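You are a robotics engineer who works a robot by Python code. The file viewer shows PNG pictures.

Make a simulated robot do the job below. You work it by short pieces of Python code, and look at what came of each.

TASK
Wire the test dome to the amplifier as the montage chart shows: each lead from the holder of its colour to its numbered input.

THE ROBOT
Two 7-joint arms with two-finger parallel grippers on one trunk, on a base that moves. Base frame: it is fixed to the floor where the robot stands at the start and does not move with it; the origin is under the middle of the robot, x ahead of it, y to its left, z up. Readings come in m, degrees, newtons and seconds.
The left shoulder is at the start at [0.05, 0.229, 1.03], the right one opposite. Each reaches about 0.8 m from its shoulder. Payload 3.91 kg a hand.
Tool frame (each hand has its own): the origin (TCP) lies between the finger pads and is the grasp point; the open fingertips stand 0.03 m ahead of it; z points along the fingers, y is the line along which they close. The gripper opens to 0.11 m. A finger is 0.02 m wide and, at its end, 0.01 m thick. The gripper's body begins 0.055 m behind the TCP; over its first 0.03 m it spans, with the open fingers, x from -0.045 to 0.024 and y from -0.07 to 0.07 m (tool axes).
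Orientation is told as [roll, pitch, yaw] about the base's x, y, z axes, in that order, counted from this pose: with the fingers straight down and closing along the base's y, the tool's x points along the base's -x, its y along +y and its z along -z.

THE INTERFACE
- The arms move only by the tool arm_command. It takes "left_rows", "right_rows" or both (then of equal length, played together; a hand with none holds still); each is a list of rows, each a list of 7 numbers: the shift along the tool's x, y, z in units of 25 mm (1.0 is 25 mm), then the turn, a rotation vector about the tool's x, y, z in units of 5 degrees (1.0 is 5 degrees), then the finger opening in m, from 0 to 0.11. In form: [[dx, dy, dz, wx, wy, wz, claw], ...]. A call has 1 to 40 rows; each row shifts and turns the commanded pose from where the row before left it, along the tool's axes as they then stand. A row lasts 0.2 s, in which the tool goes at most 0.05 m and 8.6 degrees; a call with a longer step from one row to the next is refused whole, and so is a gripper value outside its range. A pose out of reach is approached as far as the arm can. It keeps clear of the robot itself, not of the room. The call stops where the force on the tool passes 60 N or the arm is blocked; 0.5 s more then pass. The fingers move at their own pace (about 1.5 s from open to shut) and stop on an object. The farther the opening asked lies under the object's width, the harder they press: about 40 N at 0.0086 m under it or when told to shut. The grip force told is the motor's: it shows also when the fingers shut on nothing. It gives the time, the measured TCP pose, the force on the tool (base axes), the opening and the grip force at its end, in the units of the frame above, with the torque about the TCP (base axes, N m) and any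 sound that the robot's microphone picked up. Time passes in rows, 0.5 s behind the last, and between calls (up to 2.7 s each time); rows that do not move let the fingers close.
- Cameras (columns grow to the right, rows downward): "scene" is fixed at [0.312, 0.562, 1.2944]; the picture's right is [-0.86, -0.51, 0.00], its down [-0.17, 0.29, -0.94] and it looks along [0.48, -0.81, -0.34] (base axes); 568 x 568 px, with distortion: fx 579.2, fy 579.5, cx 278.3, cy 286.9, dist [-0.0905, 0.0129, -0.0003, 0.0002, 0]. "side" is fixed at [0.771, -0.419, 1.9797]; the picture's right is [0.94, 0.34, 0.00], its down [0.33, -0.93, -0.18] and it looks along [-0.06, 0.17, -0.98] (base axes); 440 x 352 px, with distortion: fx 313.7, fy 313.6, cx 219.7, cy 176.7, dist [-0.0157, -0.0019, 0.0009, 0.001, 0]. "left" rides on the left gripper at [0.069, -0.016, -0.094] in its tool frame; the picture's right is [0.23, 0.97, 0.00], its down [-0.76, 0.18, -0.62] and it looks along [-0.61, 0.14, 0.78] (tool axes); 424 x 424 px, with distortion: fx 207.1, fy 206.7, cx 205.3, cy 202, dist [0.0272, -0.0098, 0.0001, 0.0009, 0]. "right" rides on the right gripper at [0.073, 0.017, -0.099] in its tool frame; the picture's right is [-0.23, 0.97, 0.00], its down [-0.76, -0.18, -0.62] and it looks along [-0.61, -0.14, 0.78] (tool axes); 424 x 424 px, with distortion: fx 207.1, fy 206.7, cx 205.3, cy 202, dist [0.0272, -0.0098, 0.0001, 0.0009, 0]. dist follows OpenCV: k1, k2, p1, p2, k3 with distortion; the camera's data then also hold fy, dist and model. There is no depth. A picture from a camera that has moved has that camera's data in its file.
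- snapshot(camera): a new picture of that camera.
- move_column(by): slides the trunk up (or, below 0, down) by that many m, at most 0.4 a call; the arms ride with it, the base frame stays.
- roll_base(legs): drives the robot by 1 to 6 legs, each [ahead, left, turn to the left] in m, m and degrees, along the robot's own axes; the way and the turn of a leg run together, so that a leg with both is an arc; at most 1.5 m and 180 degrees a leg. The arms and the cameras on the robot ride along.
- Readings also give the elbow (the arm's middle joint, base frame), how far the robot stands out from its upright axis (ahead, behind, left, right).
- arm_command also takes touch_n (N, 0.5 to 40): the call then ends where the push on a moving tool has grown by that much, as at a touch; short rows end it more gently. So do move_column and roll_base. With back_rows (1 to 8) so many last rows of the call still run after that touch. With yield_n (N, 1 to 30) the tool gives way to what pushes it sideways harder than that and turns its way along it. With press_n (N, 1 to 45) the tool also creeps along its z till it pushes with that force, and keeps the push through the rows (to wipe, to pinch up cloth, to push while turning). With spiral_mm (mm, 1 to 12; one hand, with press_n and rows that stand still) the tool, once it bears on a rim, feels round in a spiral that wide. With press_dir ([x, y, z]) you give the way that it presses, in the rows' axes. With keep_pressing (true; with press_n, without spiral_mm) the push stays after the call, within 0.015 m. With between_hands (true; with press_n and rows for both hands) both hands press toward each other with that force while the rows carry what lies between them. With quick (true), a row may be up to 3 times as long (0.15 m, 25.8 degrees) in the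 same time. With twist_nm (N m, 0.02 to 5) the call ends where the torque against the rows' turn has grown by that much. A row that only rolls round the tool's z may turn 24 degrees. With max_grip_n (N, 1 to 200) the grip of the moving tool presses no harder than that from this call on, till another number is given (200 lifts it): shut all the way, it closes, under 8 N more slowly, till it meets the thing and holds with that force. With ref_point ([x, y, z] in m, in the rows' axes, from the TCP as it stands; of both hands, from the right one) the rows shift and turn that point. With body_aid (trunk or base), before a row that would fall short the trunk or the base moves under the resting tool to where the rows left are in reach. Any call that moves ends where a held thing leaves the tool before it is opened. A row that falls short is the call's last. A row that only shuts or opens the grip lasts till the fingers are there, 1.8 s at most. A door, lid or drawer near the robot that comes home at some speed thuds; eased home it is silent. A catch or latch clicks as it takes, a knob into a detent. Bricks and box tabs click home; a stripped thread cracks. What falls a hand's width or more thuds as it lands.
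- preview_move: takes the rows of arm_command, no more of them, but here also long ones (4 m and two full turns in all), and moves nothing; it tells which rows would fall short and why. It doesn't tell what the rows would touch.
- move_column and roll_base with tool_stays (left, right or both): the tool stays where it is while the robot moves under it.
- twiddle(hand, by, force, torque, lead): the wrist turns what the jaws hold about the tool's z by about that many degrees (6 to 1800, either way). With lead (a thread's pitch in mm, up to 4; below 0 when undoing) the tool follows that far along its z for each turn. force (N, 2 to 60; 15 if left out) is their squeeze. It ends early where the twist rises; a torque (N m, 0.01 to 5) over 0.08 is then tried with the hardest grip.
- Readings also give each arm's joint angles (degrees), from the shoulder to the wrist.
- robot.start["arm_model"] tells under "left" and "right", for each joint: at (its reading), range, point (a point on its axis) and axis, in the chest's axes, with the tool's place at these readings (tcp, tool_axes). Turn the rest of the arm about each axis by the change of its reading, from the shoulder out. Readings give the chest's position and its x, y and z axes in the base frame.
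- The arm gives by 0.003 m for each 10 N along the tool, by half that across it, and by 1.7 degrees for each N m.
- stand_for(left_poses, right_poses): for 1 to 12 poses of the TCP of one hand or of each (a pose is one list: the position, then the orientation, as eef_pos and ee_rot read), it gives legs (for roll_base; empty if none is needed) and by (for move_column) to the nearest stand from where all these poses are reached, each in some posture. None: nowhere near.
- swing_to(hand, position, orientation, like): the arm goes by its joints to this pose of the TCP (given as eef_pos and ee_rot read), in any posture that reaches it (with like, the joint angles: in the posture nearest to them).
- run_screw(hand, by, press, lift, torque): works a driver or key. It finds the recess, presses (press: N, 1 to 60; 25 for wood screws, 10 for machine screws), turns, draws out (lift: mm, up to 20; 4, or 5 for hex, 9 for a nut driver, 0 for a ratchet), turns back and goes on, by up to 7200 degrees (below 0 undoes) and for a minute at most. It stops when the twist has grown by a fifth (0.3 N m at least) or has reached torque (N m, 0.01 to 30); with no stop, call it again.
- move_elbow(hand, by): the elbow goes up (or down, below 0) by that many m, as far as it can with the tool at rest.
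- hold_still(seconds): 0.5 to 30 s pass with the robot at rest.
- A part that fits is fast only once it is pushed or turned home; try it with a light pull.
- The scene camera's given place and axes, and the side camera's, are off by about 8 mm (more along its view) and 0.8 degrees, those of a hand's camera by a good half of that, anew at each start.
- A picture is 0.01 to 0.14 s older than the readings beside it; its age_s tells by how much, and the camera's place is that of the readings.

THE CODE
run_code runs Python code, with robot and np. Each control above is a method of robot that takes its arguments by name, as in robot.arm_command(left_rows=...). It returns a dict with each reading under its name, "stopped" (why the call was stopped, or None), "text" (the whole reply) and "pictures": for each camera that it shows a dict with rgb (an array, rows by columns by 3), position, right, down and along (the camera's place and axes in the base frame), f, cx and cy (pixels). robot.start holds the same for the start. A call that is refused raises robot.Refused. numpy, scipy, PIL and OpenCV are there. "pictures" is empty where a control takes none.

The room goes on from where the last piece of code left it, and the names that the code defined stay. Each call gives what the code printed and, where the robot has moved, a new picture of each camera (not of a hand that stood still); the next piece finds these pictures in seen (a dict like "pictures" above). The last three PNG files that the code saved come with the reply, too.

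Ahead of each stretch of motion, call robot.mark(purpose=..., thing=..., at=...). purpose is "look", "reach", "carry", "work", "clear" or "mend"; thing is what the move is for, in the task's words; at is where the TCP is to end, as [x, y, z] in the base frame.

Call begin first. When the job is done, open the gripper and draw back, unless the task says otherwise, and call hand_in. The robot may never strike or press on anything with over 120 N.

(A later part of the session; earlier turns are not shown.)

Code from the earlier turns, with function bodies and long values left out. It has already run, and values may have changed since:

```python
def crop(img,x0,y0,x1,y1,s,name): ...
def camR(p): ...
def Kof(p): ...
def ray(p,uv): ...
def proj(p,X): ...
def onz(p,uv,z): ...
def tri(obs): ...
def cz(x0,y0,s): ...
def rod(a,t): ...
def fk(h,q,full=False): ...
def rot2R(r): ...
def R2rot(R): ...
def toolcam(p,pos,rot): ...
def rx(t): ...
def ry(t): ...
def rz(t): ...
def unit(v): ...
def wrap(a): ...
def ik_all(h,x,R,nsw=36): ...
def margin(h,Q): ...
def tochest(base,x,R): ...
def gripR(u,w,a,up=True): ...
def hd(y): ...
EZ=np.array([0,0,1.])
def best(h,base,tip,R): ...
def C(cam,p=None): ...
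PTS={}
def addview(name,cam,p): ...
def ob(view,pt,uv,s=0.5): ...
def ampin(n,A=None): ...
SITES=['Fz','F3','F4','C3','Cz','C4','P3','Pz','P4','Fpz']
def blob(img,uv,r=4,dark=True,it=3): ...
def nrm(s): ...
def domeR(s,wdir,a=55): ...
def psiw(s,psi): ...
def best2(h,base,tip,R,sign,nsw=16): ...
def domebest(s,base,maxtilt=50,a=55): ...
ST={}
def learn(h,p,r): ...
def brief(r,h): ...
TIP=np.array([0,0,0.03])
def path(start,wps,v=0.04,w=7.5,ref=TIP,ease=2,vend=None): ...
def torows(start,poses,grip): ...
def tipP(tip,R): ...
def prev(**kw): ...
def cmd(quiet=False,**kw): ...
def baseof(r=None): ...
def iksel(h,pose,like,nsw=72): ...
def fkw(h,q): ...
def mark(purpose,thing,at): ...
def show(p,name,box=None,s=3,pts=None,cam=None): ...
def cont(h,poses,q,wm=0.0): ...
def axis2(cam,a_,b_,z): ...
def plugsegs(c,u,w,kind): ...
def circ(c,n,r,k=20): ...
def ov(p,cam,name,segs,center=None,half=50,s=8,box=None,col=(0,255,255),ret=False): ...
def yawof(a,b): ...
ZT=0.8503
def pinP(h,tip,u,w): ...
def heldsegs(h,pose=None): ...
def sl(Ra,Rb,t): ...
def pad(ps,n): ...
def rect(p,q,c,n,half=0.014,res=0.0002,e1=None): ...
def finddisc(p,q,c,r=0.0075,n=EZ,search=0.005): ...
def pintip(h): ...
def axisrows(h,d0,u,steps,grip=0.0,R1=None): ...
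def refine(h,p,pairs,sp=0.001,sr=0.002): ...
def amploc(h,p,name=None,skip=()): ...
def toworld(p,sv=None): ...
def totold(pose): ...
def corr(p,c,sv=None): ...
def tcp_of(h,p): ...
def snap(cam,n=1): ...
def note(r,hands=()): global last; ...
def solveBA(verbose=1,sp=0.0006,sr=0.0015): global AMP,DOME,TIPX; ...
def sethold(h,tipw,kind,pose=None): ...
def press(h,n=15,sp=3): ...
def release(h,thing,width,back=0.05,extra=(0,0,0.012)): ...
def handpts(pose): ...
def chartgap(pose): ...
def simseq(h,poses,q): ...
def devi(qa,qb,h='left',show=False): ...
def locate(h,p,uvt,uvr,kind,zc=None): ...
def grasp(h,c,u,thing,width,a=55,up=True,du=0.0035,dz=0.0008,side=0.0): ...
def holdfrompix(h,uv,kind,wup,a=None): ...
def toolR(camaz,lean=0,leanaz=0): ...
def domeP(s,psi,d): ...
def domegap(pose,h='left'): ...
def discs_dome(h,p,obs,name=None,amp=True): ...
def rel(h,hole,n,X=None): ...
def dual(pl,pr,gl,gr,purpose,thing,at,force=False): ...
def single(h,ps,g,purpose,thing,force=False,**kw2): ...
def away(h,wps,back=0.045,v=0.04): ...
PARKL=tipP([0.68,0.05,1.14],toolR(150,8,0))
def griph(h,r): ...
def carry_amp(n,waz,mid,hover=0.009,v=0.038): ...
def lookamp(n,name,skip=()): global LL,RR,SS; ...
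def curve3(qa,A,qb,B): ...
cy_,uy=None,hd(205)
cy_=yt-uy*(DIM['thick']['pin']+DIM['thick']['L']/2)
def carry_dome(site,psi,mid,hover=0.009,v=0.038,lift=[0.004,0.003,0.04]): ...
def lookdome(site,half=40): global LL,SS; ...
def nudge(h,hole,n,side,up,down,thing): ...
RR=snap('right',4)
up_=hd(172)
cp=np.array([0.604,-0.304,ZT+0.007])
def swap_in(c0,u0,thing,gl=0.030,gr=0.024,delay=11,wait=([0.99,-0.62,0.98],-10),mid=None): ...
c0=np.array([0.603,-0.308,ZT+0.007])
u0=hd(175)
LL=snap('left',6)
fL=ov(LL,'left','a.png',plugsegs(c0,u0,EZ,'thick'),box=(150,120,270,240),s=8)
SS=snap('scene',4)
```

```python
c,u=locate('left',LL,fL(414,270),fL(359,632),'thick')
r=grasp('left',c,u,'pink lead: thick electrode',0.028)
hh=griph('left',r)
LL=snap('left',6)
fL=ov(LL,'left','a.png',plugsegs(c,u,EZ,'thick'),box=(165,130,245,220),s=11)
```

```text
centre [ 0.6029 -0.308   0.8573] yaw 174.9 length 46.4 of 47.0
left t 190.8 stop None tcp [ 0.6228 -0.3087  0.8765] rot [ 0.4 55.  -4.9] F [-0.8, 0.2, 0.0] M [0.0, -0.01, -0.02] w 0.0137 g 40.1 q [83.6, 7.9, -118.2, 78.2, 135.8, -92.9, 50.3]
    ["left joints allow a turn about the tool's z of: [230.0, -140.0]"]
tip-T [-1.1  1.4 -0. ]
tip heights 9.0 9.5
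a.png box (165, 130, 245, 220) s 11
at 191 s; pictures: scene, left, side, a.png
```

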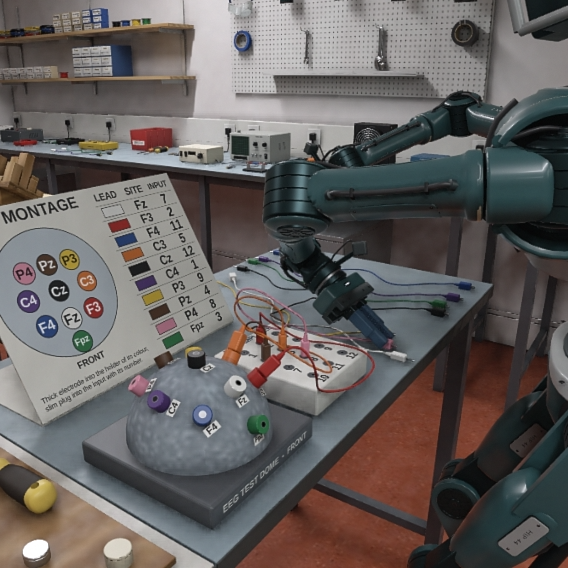

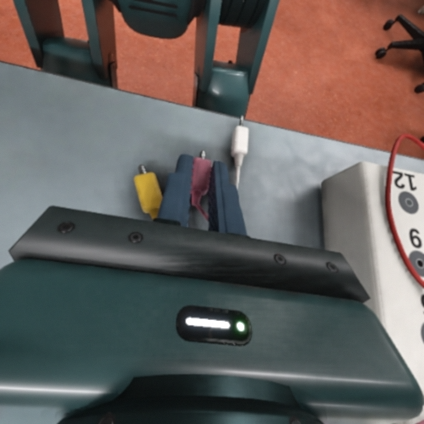

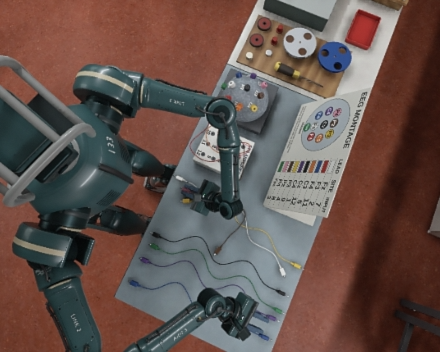

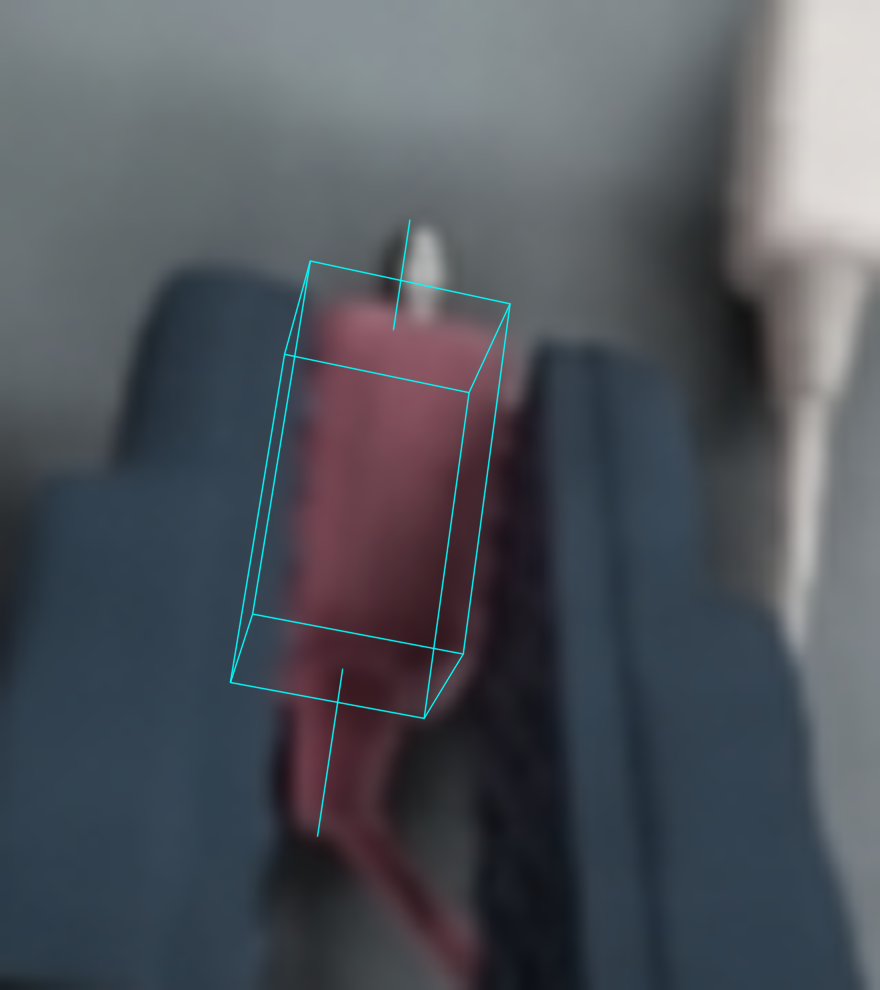

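```python
holdfrompix('left',fL(423,226),'thick',-0.0015)
ql=np.array(r['left_joint angles'])
mid=[([0.65,-0.27,0.99],0.15),([0.745,-0.13,1.08],0.5),([0.795,0.06,1.08],0.85)]
for psi in (-60,-45,-30,-15,0,20):
    ps=carry_dome('P4',psi,mid)
    R=ps[-1][1];print(psi,len(ps),simseq('left',ps[::2]+[ps[-1]],ql),'z',R[:,2].round(2),'x',R[:,0].round(2),'chart',round(min(chartgap(p) for p in ps),3))
```

```text
hold tip [ 8.4 -0.3 44.6] along 16.7 up -1.5 u [ 0.5733 -0.      0.8194]
-60 22 (9, array([ 100.,   63., -118.,   45.,  143.,  -94.,  -34.]), 20) z [ 0.05 -0.62 -0.78] x [-0.99  0.07 -0.12] chart 0.138
-45 22 (16, array([ 110.,   65., -127.,   56.,  137.,  -87.,  -16.]), 12) z [ 0.05 -0.5  -0.87] x [-0.99 -0.11  0.01] chart 0.138
-30 22 (15, array([ 112.,   66., -125.,   63.,  126.,  -85.,    4.]), 12) z [ 0.02 -0.37 -0.93] x [-0.95 -0.29  0.1 ] chart 0.138
-15 22 (14, array([ 110.,   65., -120.,   66.,  116.,  -87.,   22.]), 12) z [-0.04 -0.24 -0.97] x [-0.86 -0.48  0.16] chart 0.138
0 22 (11, array([ 111.,   61., -123.,   66.,  111.,  -90.,   38.]), 13) z [-0.13 -0.12 -0.98] x [-0.74 -0.65  0.17] chart 0.138
20 22 (7, array([ 109.,   54., -122.,   62.,  107.,  -96.,   56.]), 14) z [-0.28  0.01 -0.96] x [-0.53 -0.84  0.14] chart 0.138
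at 191 s; pictures: none, as the robot has not moved
```

```python
pl=carry_dome('P4',-30,mid)
cw=np.array([1.018,-0.458,ZT+0.007]);uw=hd(-30);Rw=gripR(hd(-22),EZ,55)
pr=[ST['right']]*12+path(ST['right'],[tipP([1.0,-0.50,0.94],Rw),tipP(cw-0.01*uw+[0,0,0.034],Rw)],v=0.035)
r=dual(pl,pr,0.0,0.032,'carry','pink lead: thick electrode to holder P4',pl[-1][0])
fL,fS=lookdome('P4')
SD=snap('side',6);show(SD,'c.png',box=(180,50,320,200),s=6)
```

```text
rows 22 20 hand gap 0.196 chart 0.092
preview: every row is in reach
left t 195.7 stop None tcp [0.7574 0.1599 1.    ] rot [-21.1   5.8  17.4] F [-1.0, 0.0, -0.7] M [-0.02, 0.0, 0.0] w 0.0137 g 40.0 q [101.9, 67.5, -109.9, 61.3, 119.7, -88.4, 4.9]
    ["left joints allow a turn about the tool's z of: [180.0, -170.0]", "right joints allow a turn about the tool's z of: [310.0, -110.0]"]
right t 195.7 stop None tcp [ 0.9877 -0.4415  0.91  ] rot [ -0.   54.9 158.4] F [0.2, -1.0, 0.1] M [0.02, 0.03, 0.02] w 0.032 g 0.0 q [84.5, 11.6, -113.8, 69.4, 34.6, -71.7, -71.7]
    ["left joints allow a turn about the tool's z of: [180.0, -170.0]", "right joints allow a turn about the tool's z of: [310.0, -110.0]"]
side -2.8 up(w) -1.6 height 7.8, tilt 0.4
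a.png box (110, 40, 310, 240) s 5
b.png box (82, 334, 162, 414) s 12
at 196 s; pictures: scene, right, left, side, a.png, b.png, c.png
```

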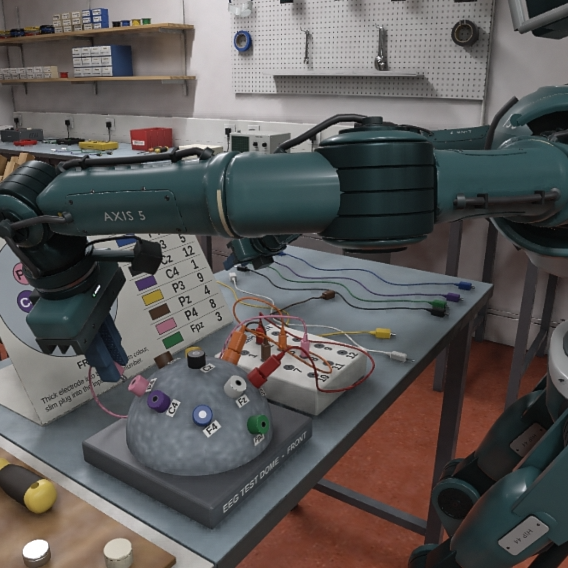

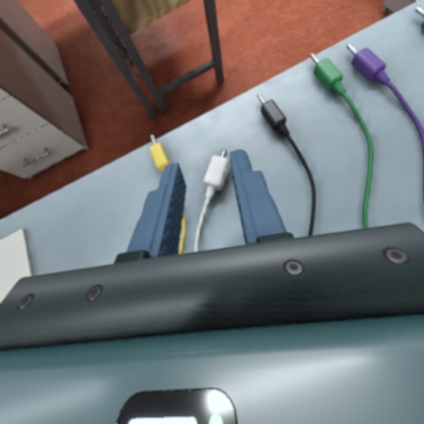

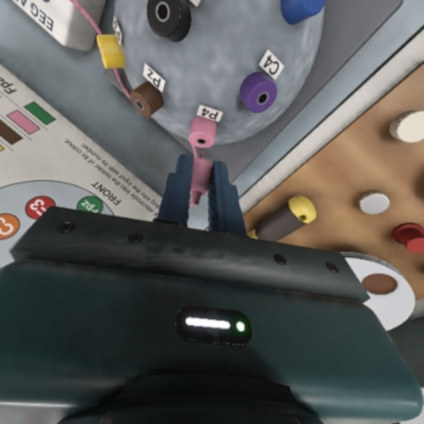

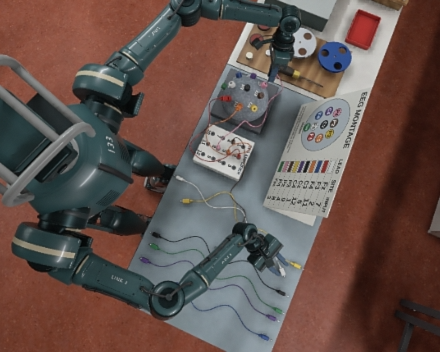

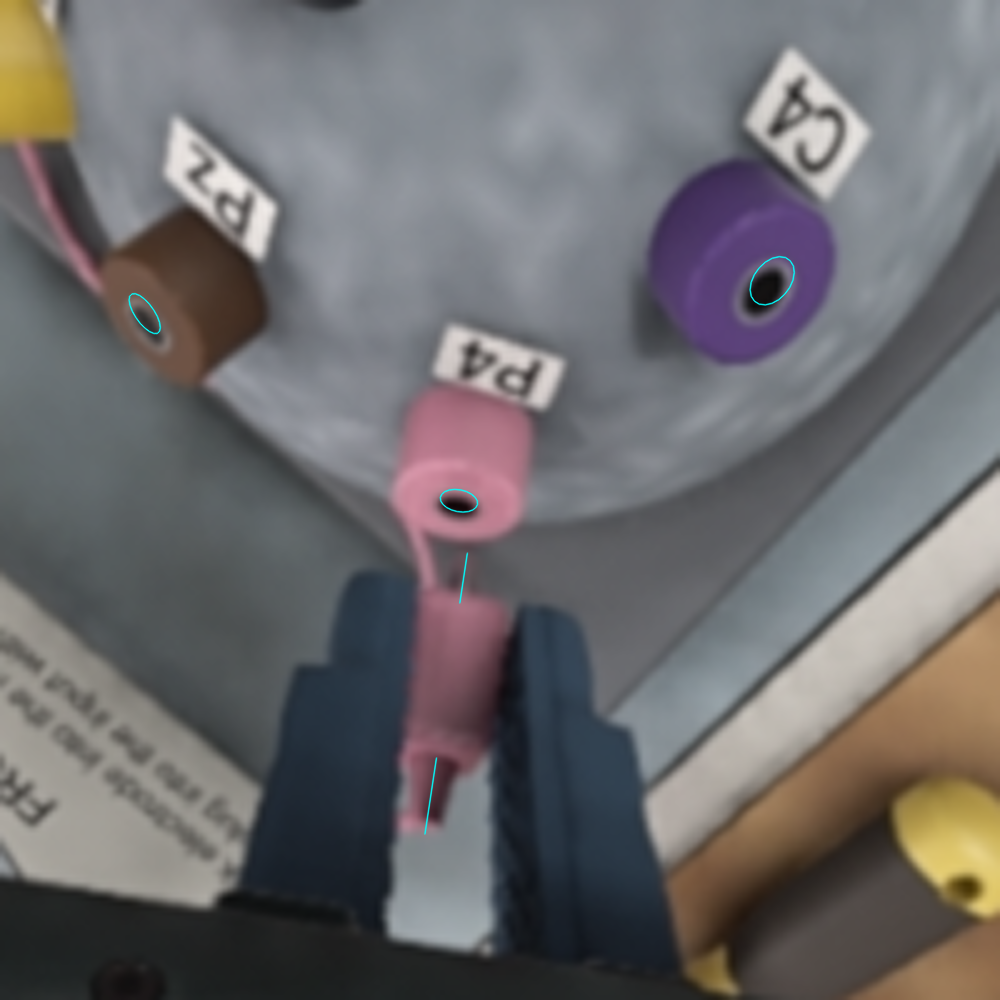

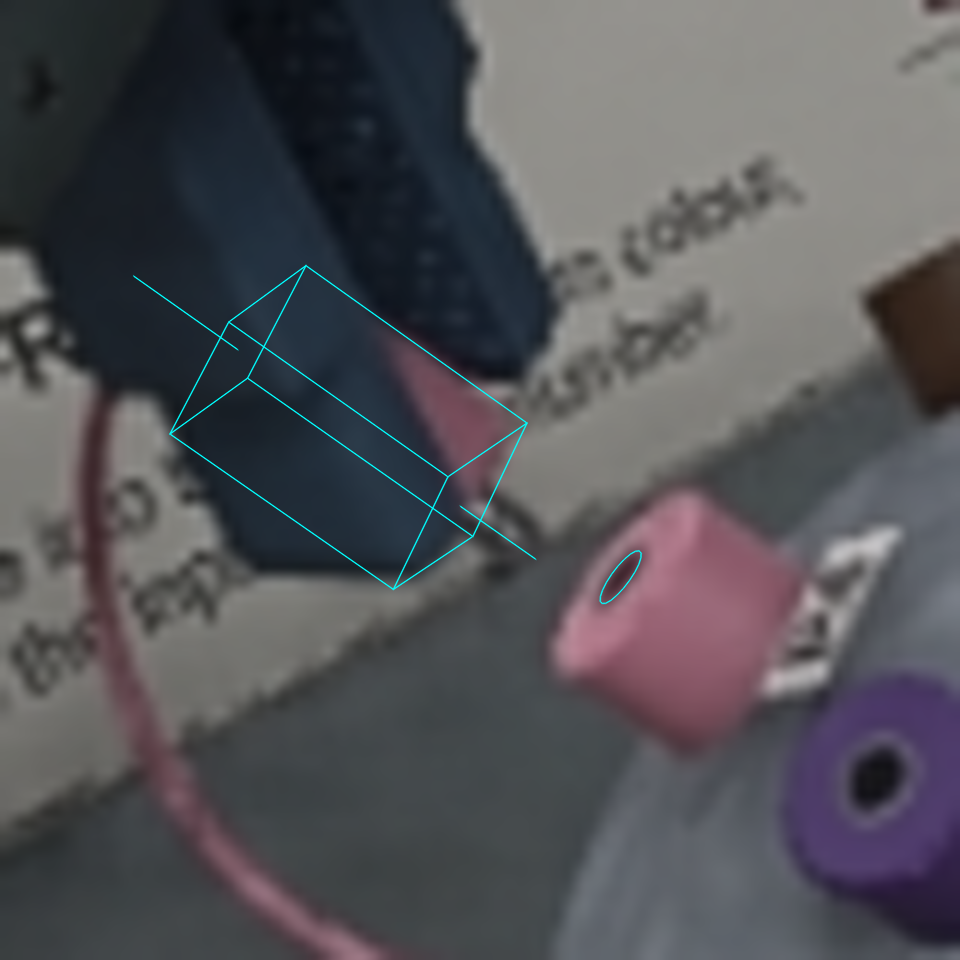

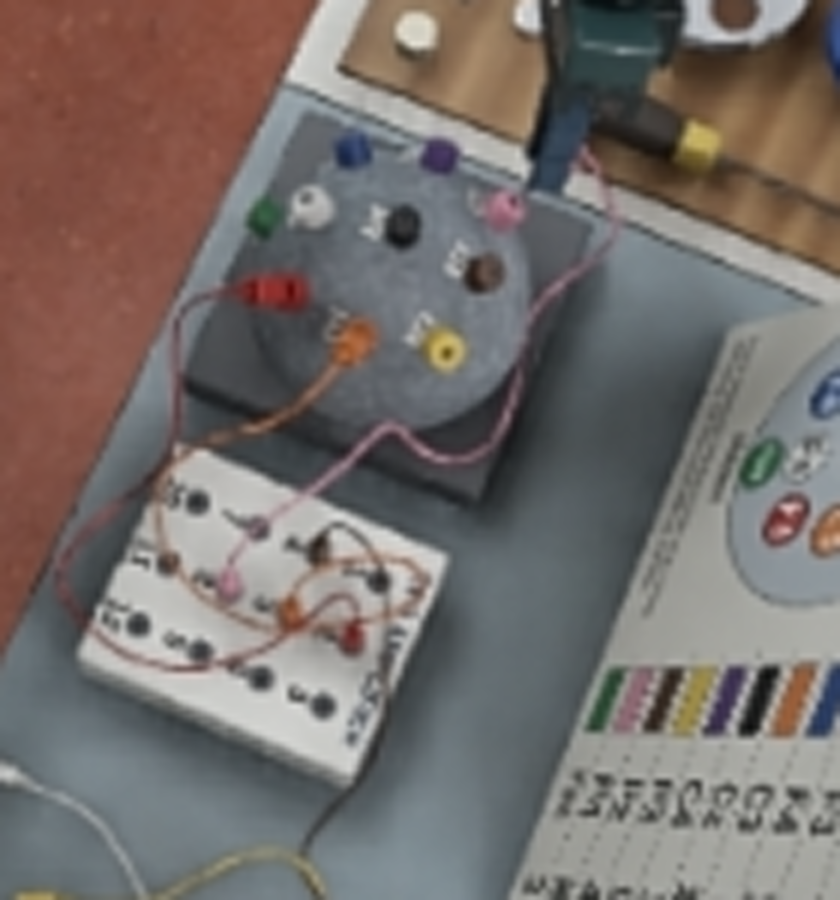

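```python
segs=[]
for s in SITES: segs+=circ(PTS[s],nrm(s),0.0035)+circ(PTS[s],nrm(s),0.0105)
fL=ov(LL,'left','a.png',segs+heldsegs('left')[-2:],box=(120,0,300,170),s=6)
```

```text
a.png box (120, 0, 300, 170) s 6
at 196 s; pictures: a.png
```

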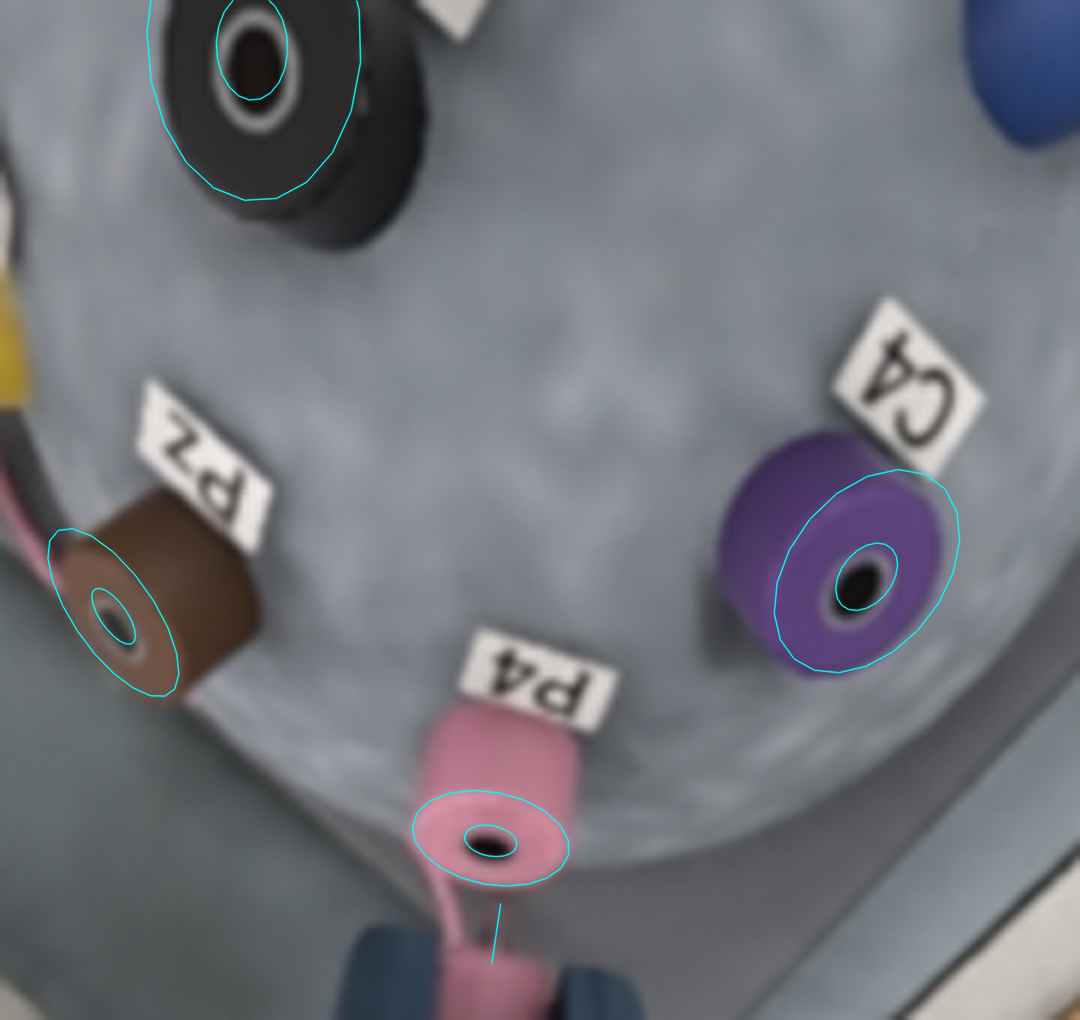

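```python
p2=discs_dome('left',LL,{'Cz':fL(256,68),'Pz':fL(119,629),'P4':fL(489,844),'C4':fL(859,590)},amp=False)
print(rel('left',PTS['P4'],nrm('P4')))
fS=ov(SS,'scene','b.png',heldsegs('left')+circ(PTS['P4'],nrm('P4'),0.003),center=PTS['P4']+0.015*nrm('P4'),half=30,s=16)
```

```text
discs [] corr [ 0.1 -0.2 -1.9] [ 0.03  0.02 -0.03] rms 0.33
side -2.6 up(w) 0.2 height 8.2, tilt 0.4
b.png box (92, 344, 152, 404) s 16
at 196 s; pictures: b.png
```

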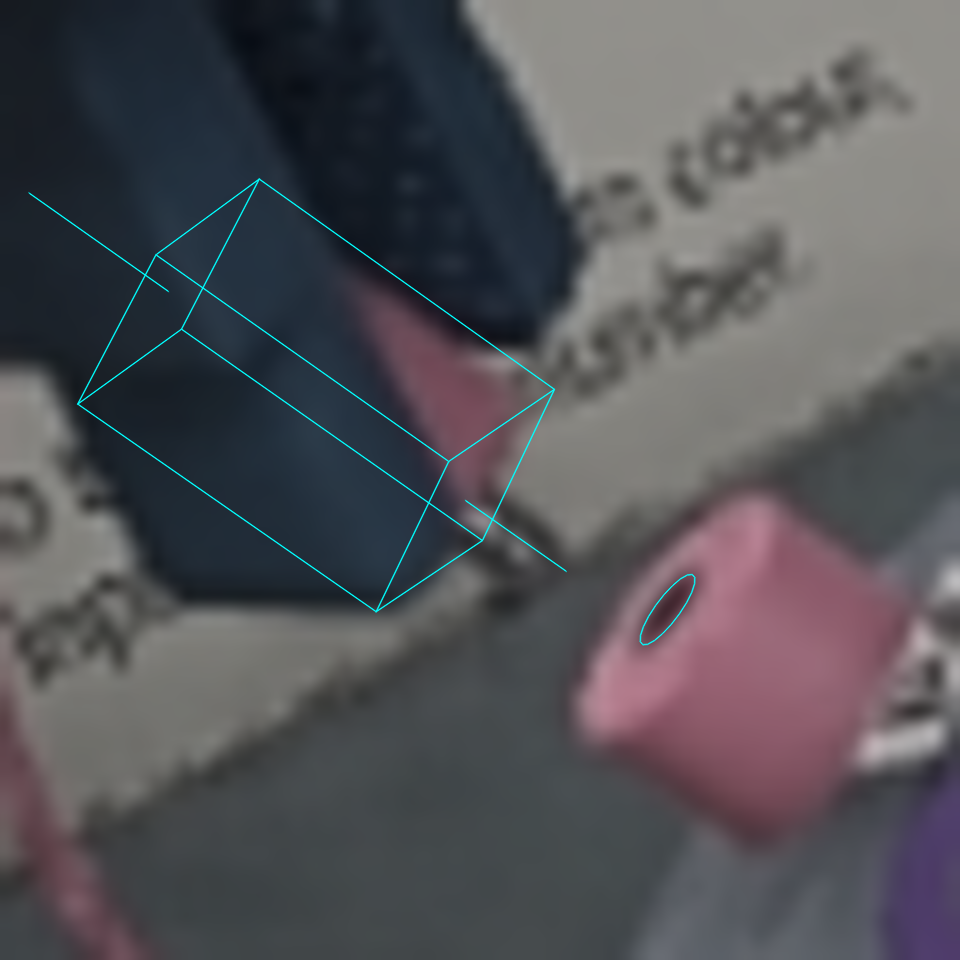

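```python
r=nudge('left',PTS['P4'],nrm('P4'),2.6,0.7,2.0,'pink lead: thick electrode into holder P4')
r=press('left',15,3)
print(rel('left',PTS['P4'],nrm('P4')))
RR=snap('right',6)
fR=ov(RR,'right','a.png',plugsegs(cw,uw,EZ,'thick'),box=(130,110,290,260),s=6)
SS=snap('scene',6);show(SS,'b.png',box=(60,280,400,450),s=3)
```

```text
left t 196.3 stop None tcp [0.7564 0.1568 1.002 ] rot [-21.    5.9  17.3] F [-0.5, -0.6, 0.2] M [-0.01, 0.05, 0.01] w 0.0137 g 40.2 q [102.1, 67.9, -109.7, 62.5, 119.5, -88.3, 5.7]
    ["left joints allow a turn about the tool's z of: [180.0, -170.0]"]
side 0.2 up(w) 0.5 height 7.2, tilt 0.4
left t 200.0 stop stopped in row 2 (left hand): it sank and bears again, or is held from two sides; the commanded pose is now the measured one tcp [0.7467 0.149  0.9907] rot [-21.2   3.8  18.1] F [0.8, 0.6, 0.5] M [-0.01, -0.01, 0.0] w 0.0137 g 40.3 q [101.4, 71.9, -109.0, 69.5, 117.7, -84.1, 8.4]
    ["left joints allow a turn about the tool's z of: [180.0, -160.0]", 'the left tool went since the first touch: [-0.0041, -0.0027, -0.0036]', 'heard: snap', 'stopped in row 2 (left hand): it sank and bears again, or is held from two sides; the commanded pose is now the measured one']
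side 0.3 up(w) -0.1 height -8.8, tilt 2.0
a.png box (130, 110, 290, 260) s 6
at 200 s; pictures: scene, left, side, a.png, b.png
```

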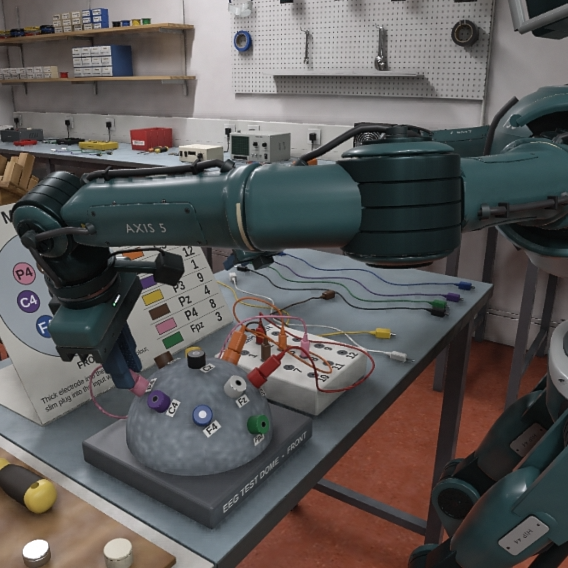

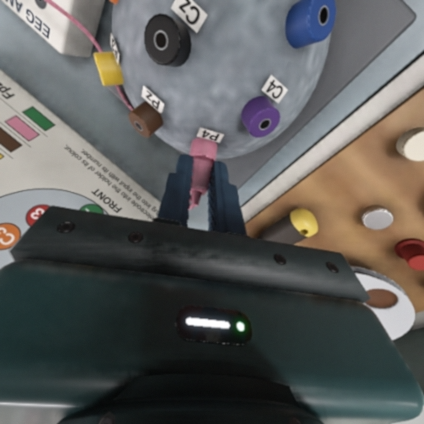

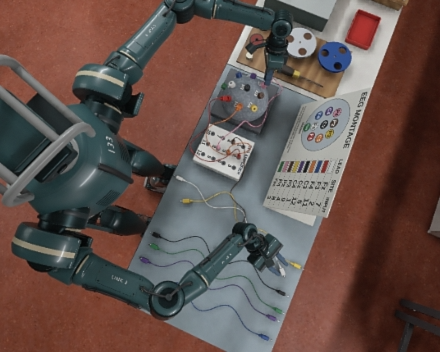

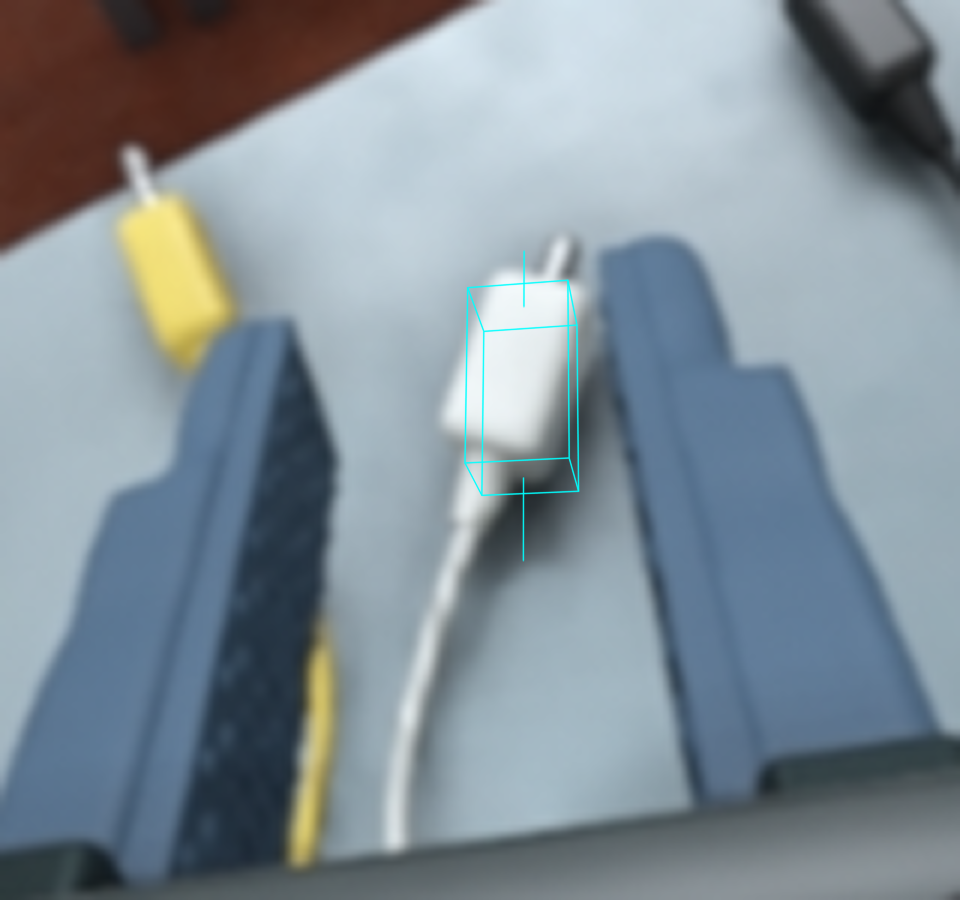

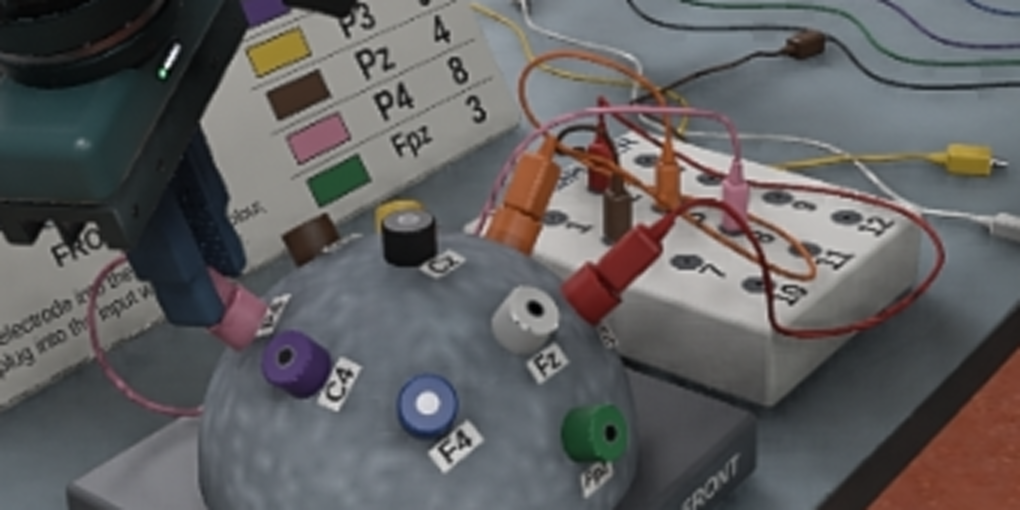

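```python
c,u=locate('right',RR,fR(570,238),fR(464,528),'thick')
ya=np.degrees(np.arctan2(u[1],u[0]))+8;ua=hd(ya)
def graspps(h,c,u,du=0.0035,dz=0.0008,a=55,side=0.0):
    R=gripR(u,EZ,a);T=c+du*u+side*np.cross(EZ,u);T[2]=ZT+0.01*np.sin(np.radians(a))+dz
    return path(ST[h],[tipP(T-0.0015*u+[0,0,0.008],R)],v=0.014,ease=1)+[tipP(T+[0,0,0.003],R),tipP(T,R)],T
pr,T=graspps('right',c,ua)
pl=away('left',[PARKL],back=0.055)
n=max(len(pl),len(pr)+2);gr=[0.032]*(n-2)+[0.0]*2
pr=[ST['right']]*(n-2-len(pr))+pr+[pr[-1]]*2
r=dual(pl,pr,0.026,gr,'mend','white lead: lift its electrode off the yellow lead',pr[-1][0])
hh=griph('right',r)
RR=snap('right',6)
fR=ov(RR,'right','a.png',plugsegs(c,u,EZ,'thick'),box=(170,125,250,215),s=8)
SD=snap('side',6);show(SD,'c.png',box=(160,110,320,300),s=5)
```

```text
centre [ 1.0208 -0.4593  0.8573] yaw -49.0 length 46.0 of 47.0
rows 12 12 hand gap 0.432 chart 0.057
preview: every row is in reach
left t 203.2 stop None tcp [0.6745 0.0494 1.1696] rot [  4.1  -7.2 -30.3] F [-0.1, 0.2, 0.1] M [0.0, -0.04, 0.0] w 0.0257 g 0.1 q [123.0, 78.1, -94.1, 108.2, 102.1, -107.1, -3.0]
    ["left joints allow a turn about the tool's z of: [170.0, -170.0]", "right joints allow a turn about the tool's z of: [260.0, -100.0]"]
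right t 203.2 stop None tcp [ 1.0032 -0.444   0.8755] rot [ -0.3  55.  138.8] F [-0.1, 0.7, 1.3] M [-0.05, 0.03, 0.01] w 0.0139 g 40.5 q [75.6, -4.0, -110.8, 37.6, 39.1, -75.6, -71.1]
    ["left joints allow a turn about the tool's z of: [170.0, -170.0]", "right joints allow a turn about the tool's z of: [260.0, -100.0]"]
tip heights 7.9 7.7
a.png box (170, 125, 250, 215) s 8
at 203 s; pictures: scene, right, left, side, a.png, c.png
```

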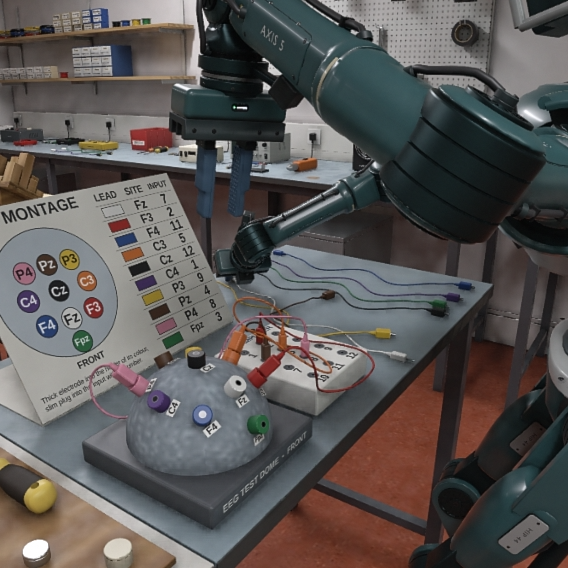

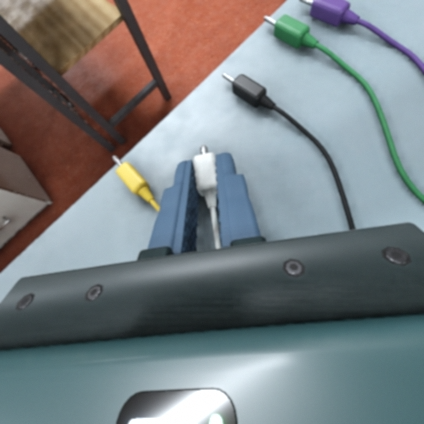

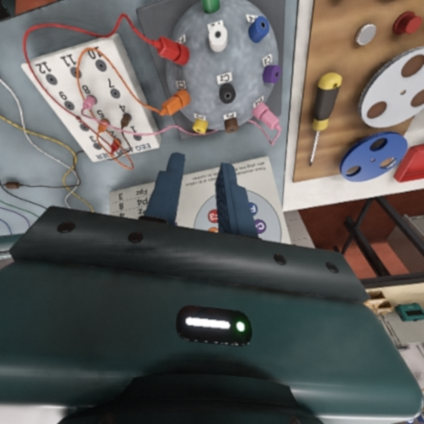

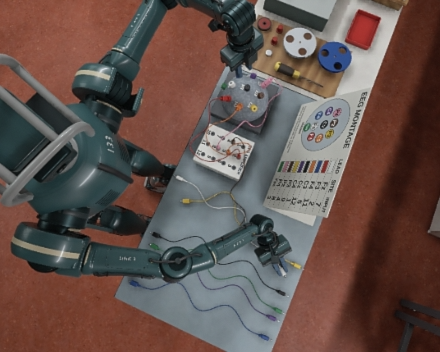

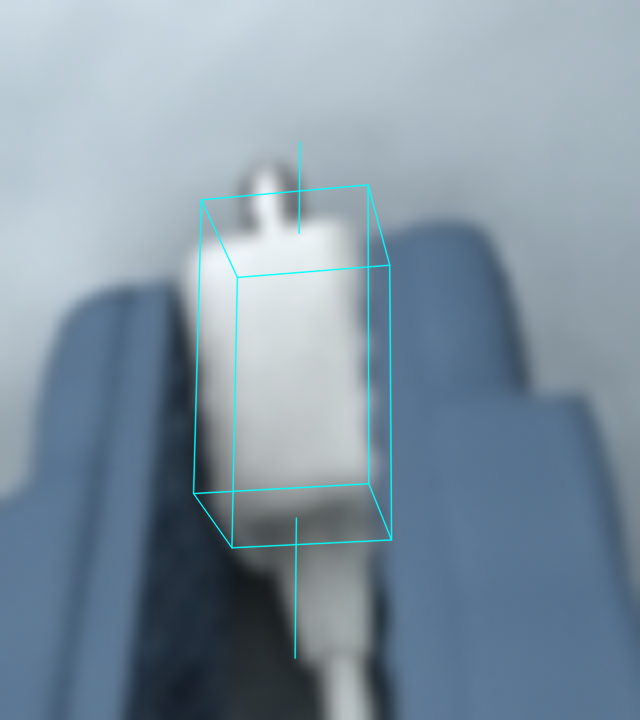

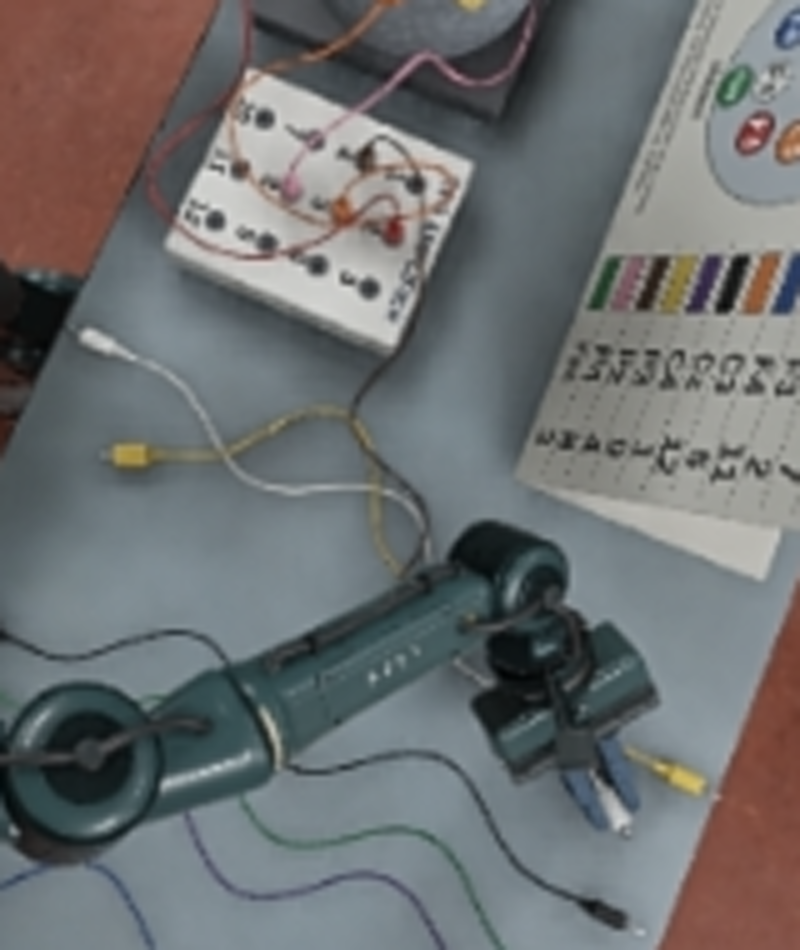

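```python
x,Ra=ST['right'];T0=x+Ra@TIP;Rb=gripR(hd(0),EZ,55)
Tw=np.array([1.062,-0.346,ZT+0.0082+0.0008])
ps=path(ST['right'],[tipP(T0+[0.004,0.004,0.03],sl(Ra,Rb,0.15)),tipP([1.052,-0.395,0.905],sl(Ra,Rb,0.8)),tipP(Tw+[-0.001,-0.004,0.02],Rb),tipP(Tw,Rb)],v=0.026,w=7.5)
cyl=PTS['yelF'].copy();uyl=hd(-4);Ry=gripR(uyl,EZ,55)
ps2=[ps[-1]]+path(ps[-1],[tipP(Tw+[-0.008,-0.001,0.026],Rb),tipP(cyl-0.012*uyl+[0,0.02,0.042],Ry),tipP(cyl-0.012*uyl+[0,0,0.032],Ry)],v=0.028)
g=[0.0]*len(ps)+[0.026]*len(ps2)
r=single('right',ps+ps2,g,'mend','white lead: lift its electrode off the yellow lead')
RR=snap('right',6)
fR=ov(RR,'right','a.png',plugsegs(cyl,uyl,EZ,'slim'),box=(150,110,270,240),s=8)
SD=snap('side',6);show(SD,'c.png',box=(160,110,320,300),s=5)
LL=snap('left',6);show(LL,'b.png',box=(0,60,160,240),s=5)
```

```text
rows 17 chart 0.024
preview: every row is in reach
right t 207.2 stop None tcp [ 1.0277 -0.4218  0.9057] rot [  0.5  55.1 176.2] F [-0.1, 0.3, 0.3] M [-0.04, 0.03, -0.01] w 0.0257 g 0.2 q [83.0, 12.6, -112.8, 62.6, 31.2, -51.8, -84.6]
    ["right joints allow a turn about the tool's z of: [330.0, -100.0]"]
a.png box (150, 110, 270, 240) s 8
at 207 s; pictures: scene, right, side, a.png, c.png, b.png
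```

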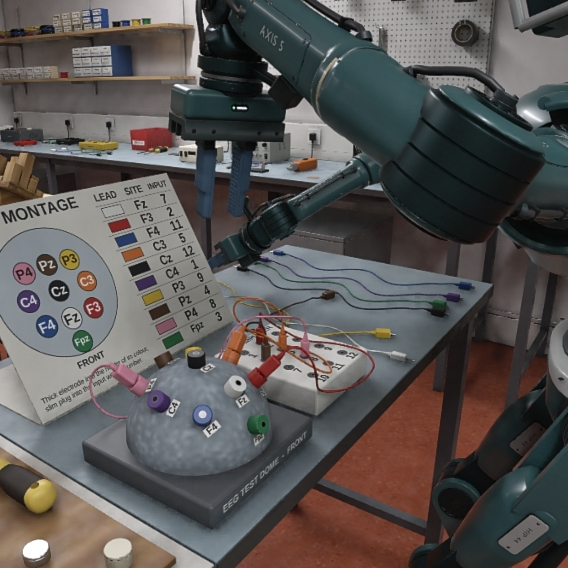

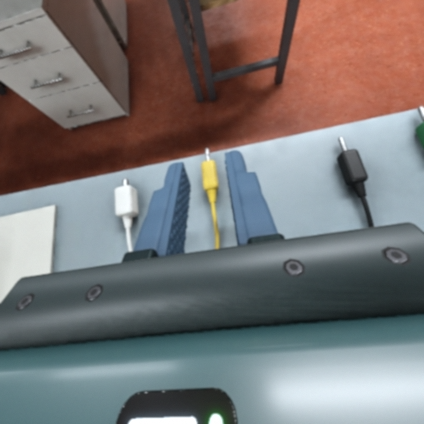

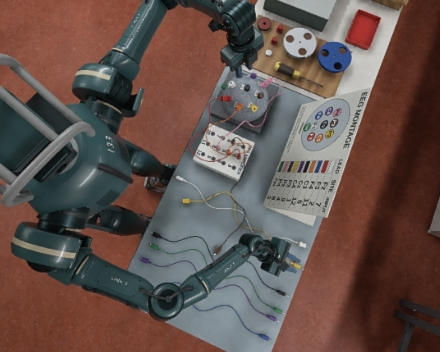

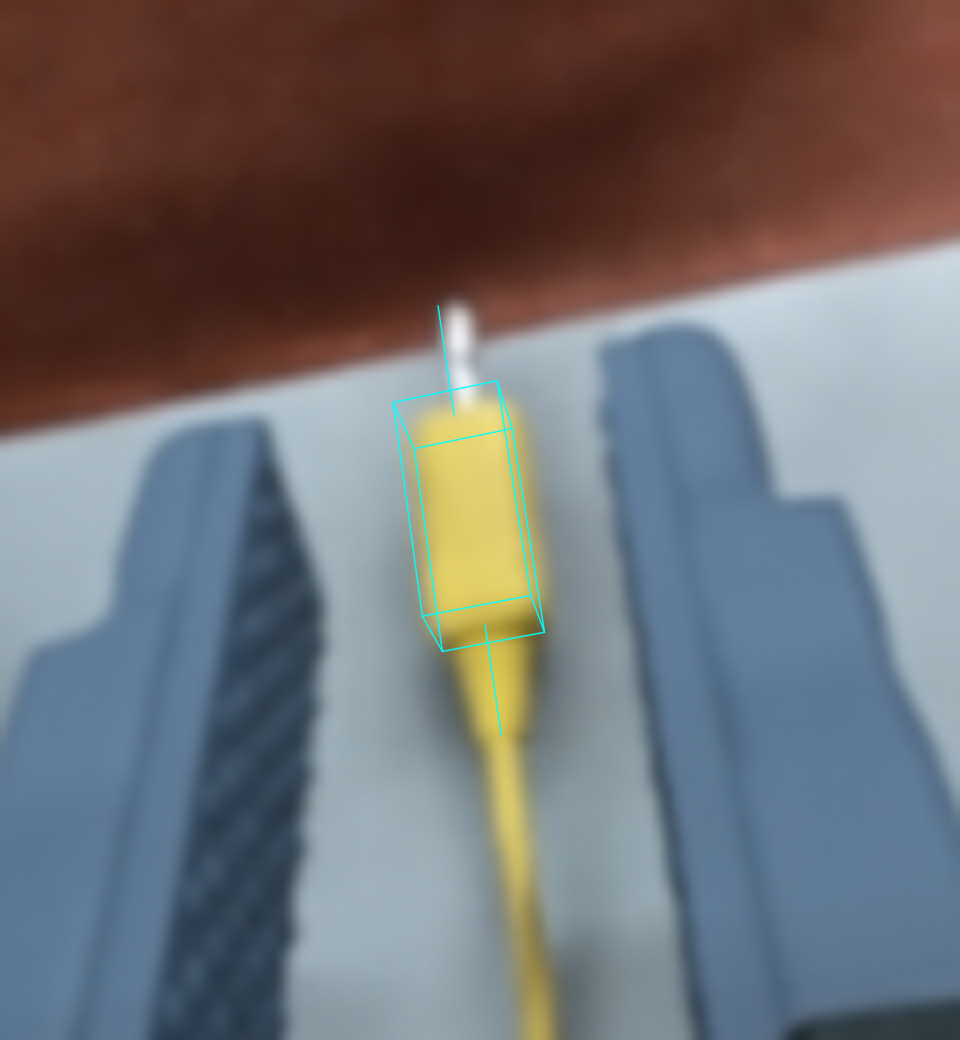

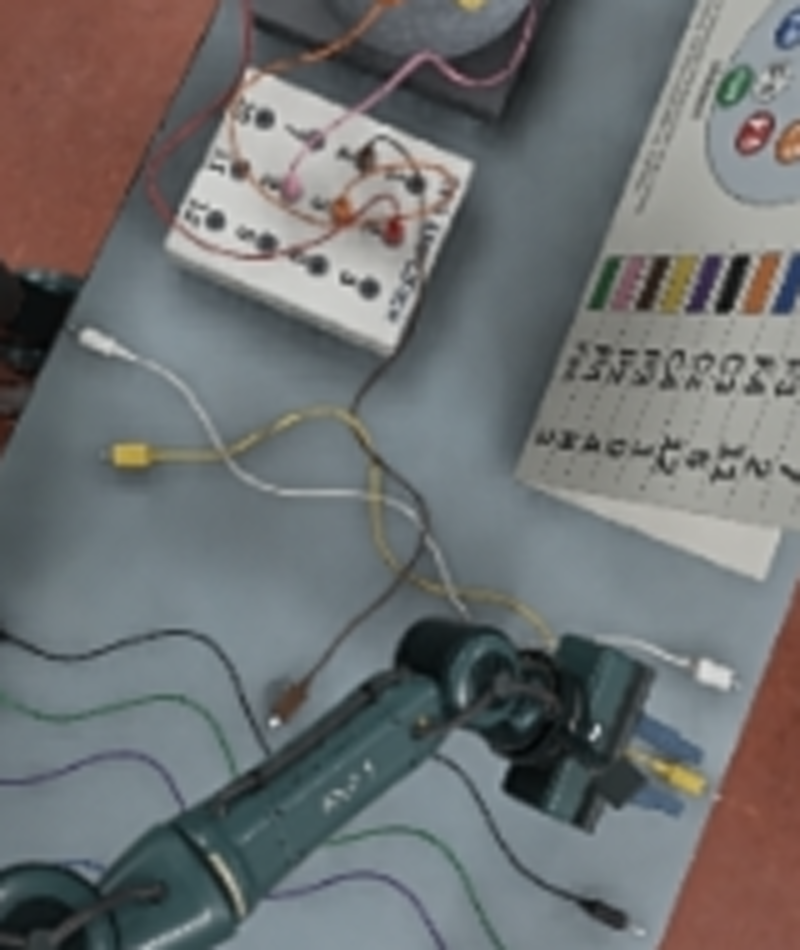

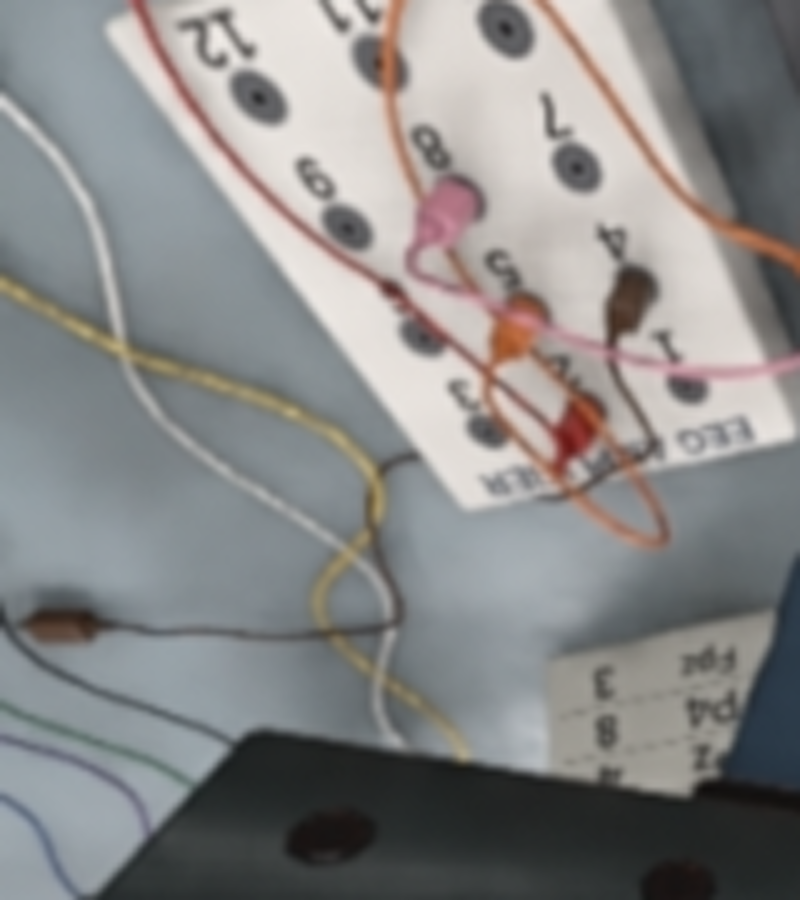

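```python
cw,uw=np.array([1.058,-0.346,ZT+0.007]),hd(0)
c,u=locate('right',RR,fR(456,302),fR(503,742),'slim')
r=grasp('right',c,u,'yellow lead: slim plug',0.024)
hh=griph('right',r)
RR=snap('right',6)
fR=ov(RR,'right','a.png',plugsegs(c,u,EZ,'slim'),box=(170,125,250,215),s=11)
```

```text
centre [ 1.0627 -0.4228  0.8558] yaw -6.2 length 50.5 of 49.5
right t 209.5 stop None tcp [ 1.0412 -0.4184  0.8771] rot [ -0.1  54.8 174. ] F [-0.1, 0.2, 0.3] M [-0.01, 0.01, 0.01] w 0.0108 g 39.6 q [78.5, 7.7, -112.6, 51.6, 31.2, -48.1, -85.1]
    ["right joints allow a turn about the tool's z of: [320.0, -100.0]"]
tip-T [-0.6  2.3  0.5]
tip heights 9.5 9.9
a.png box (170, 125, 250, 215) s 11
at 210 s; pictures: scene, right, side, a.png
```

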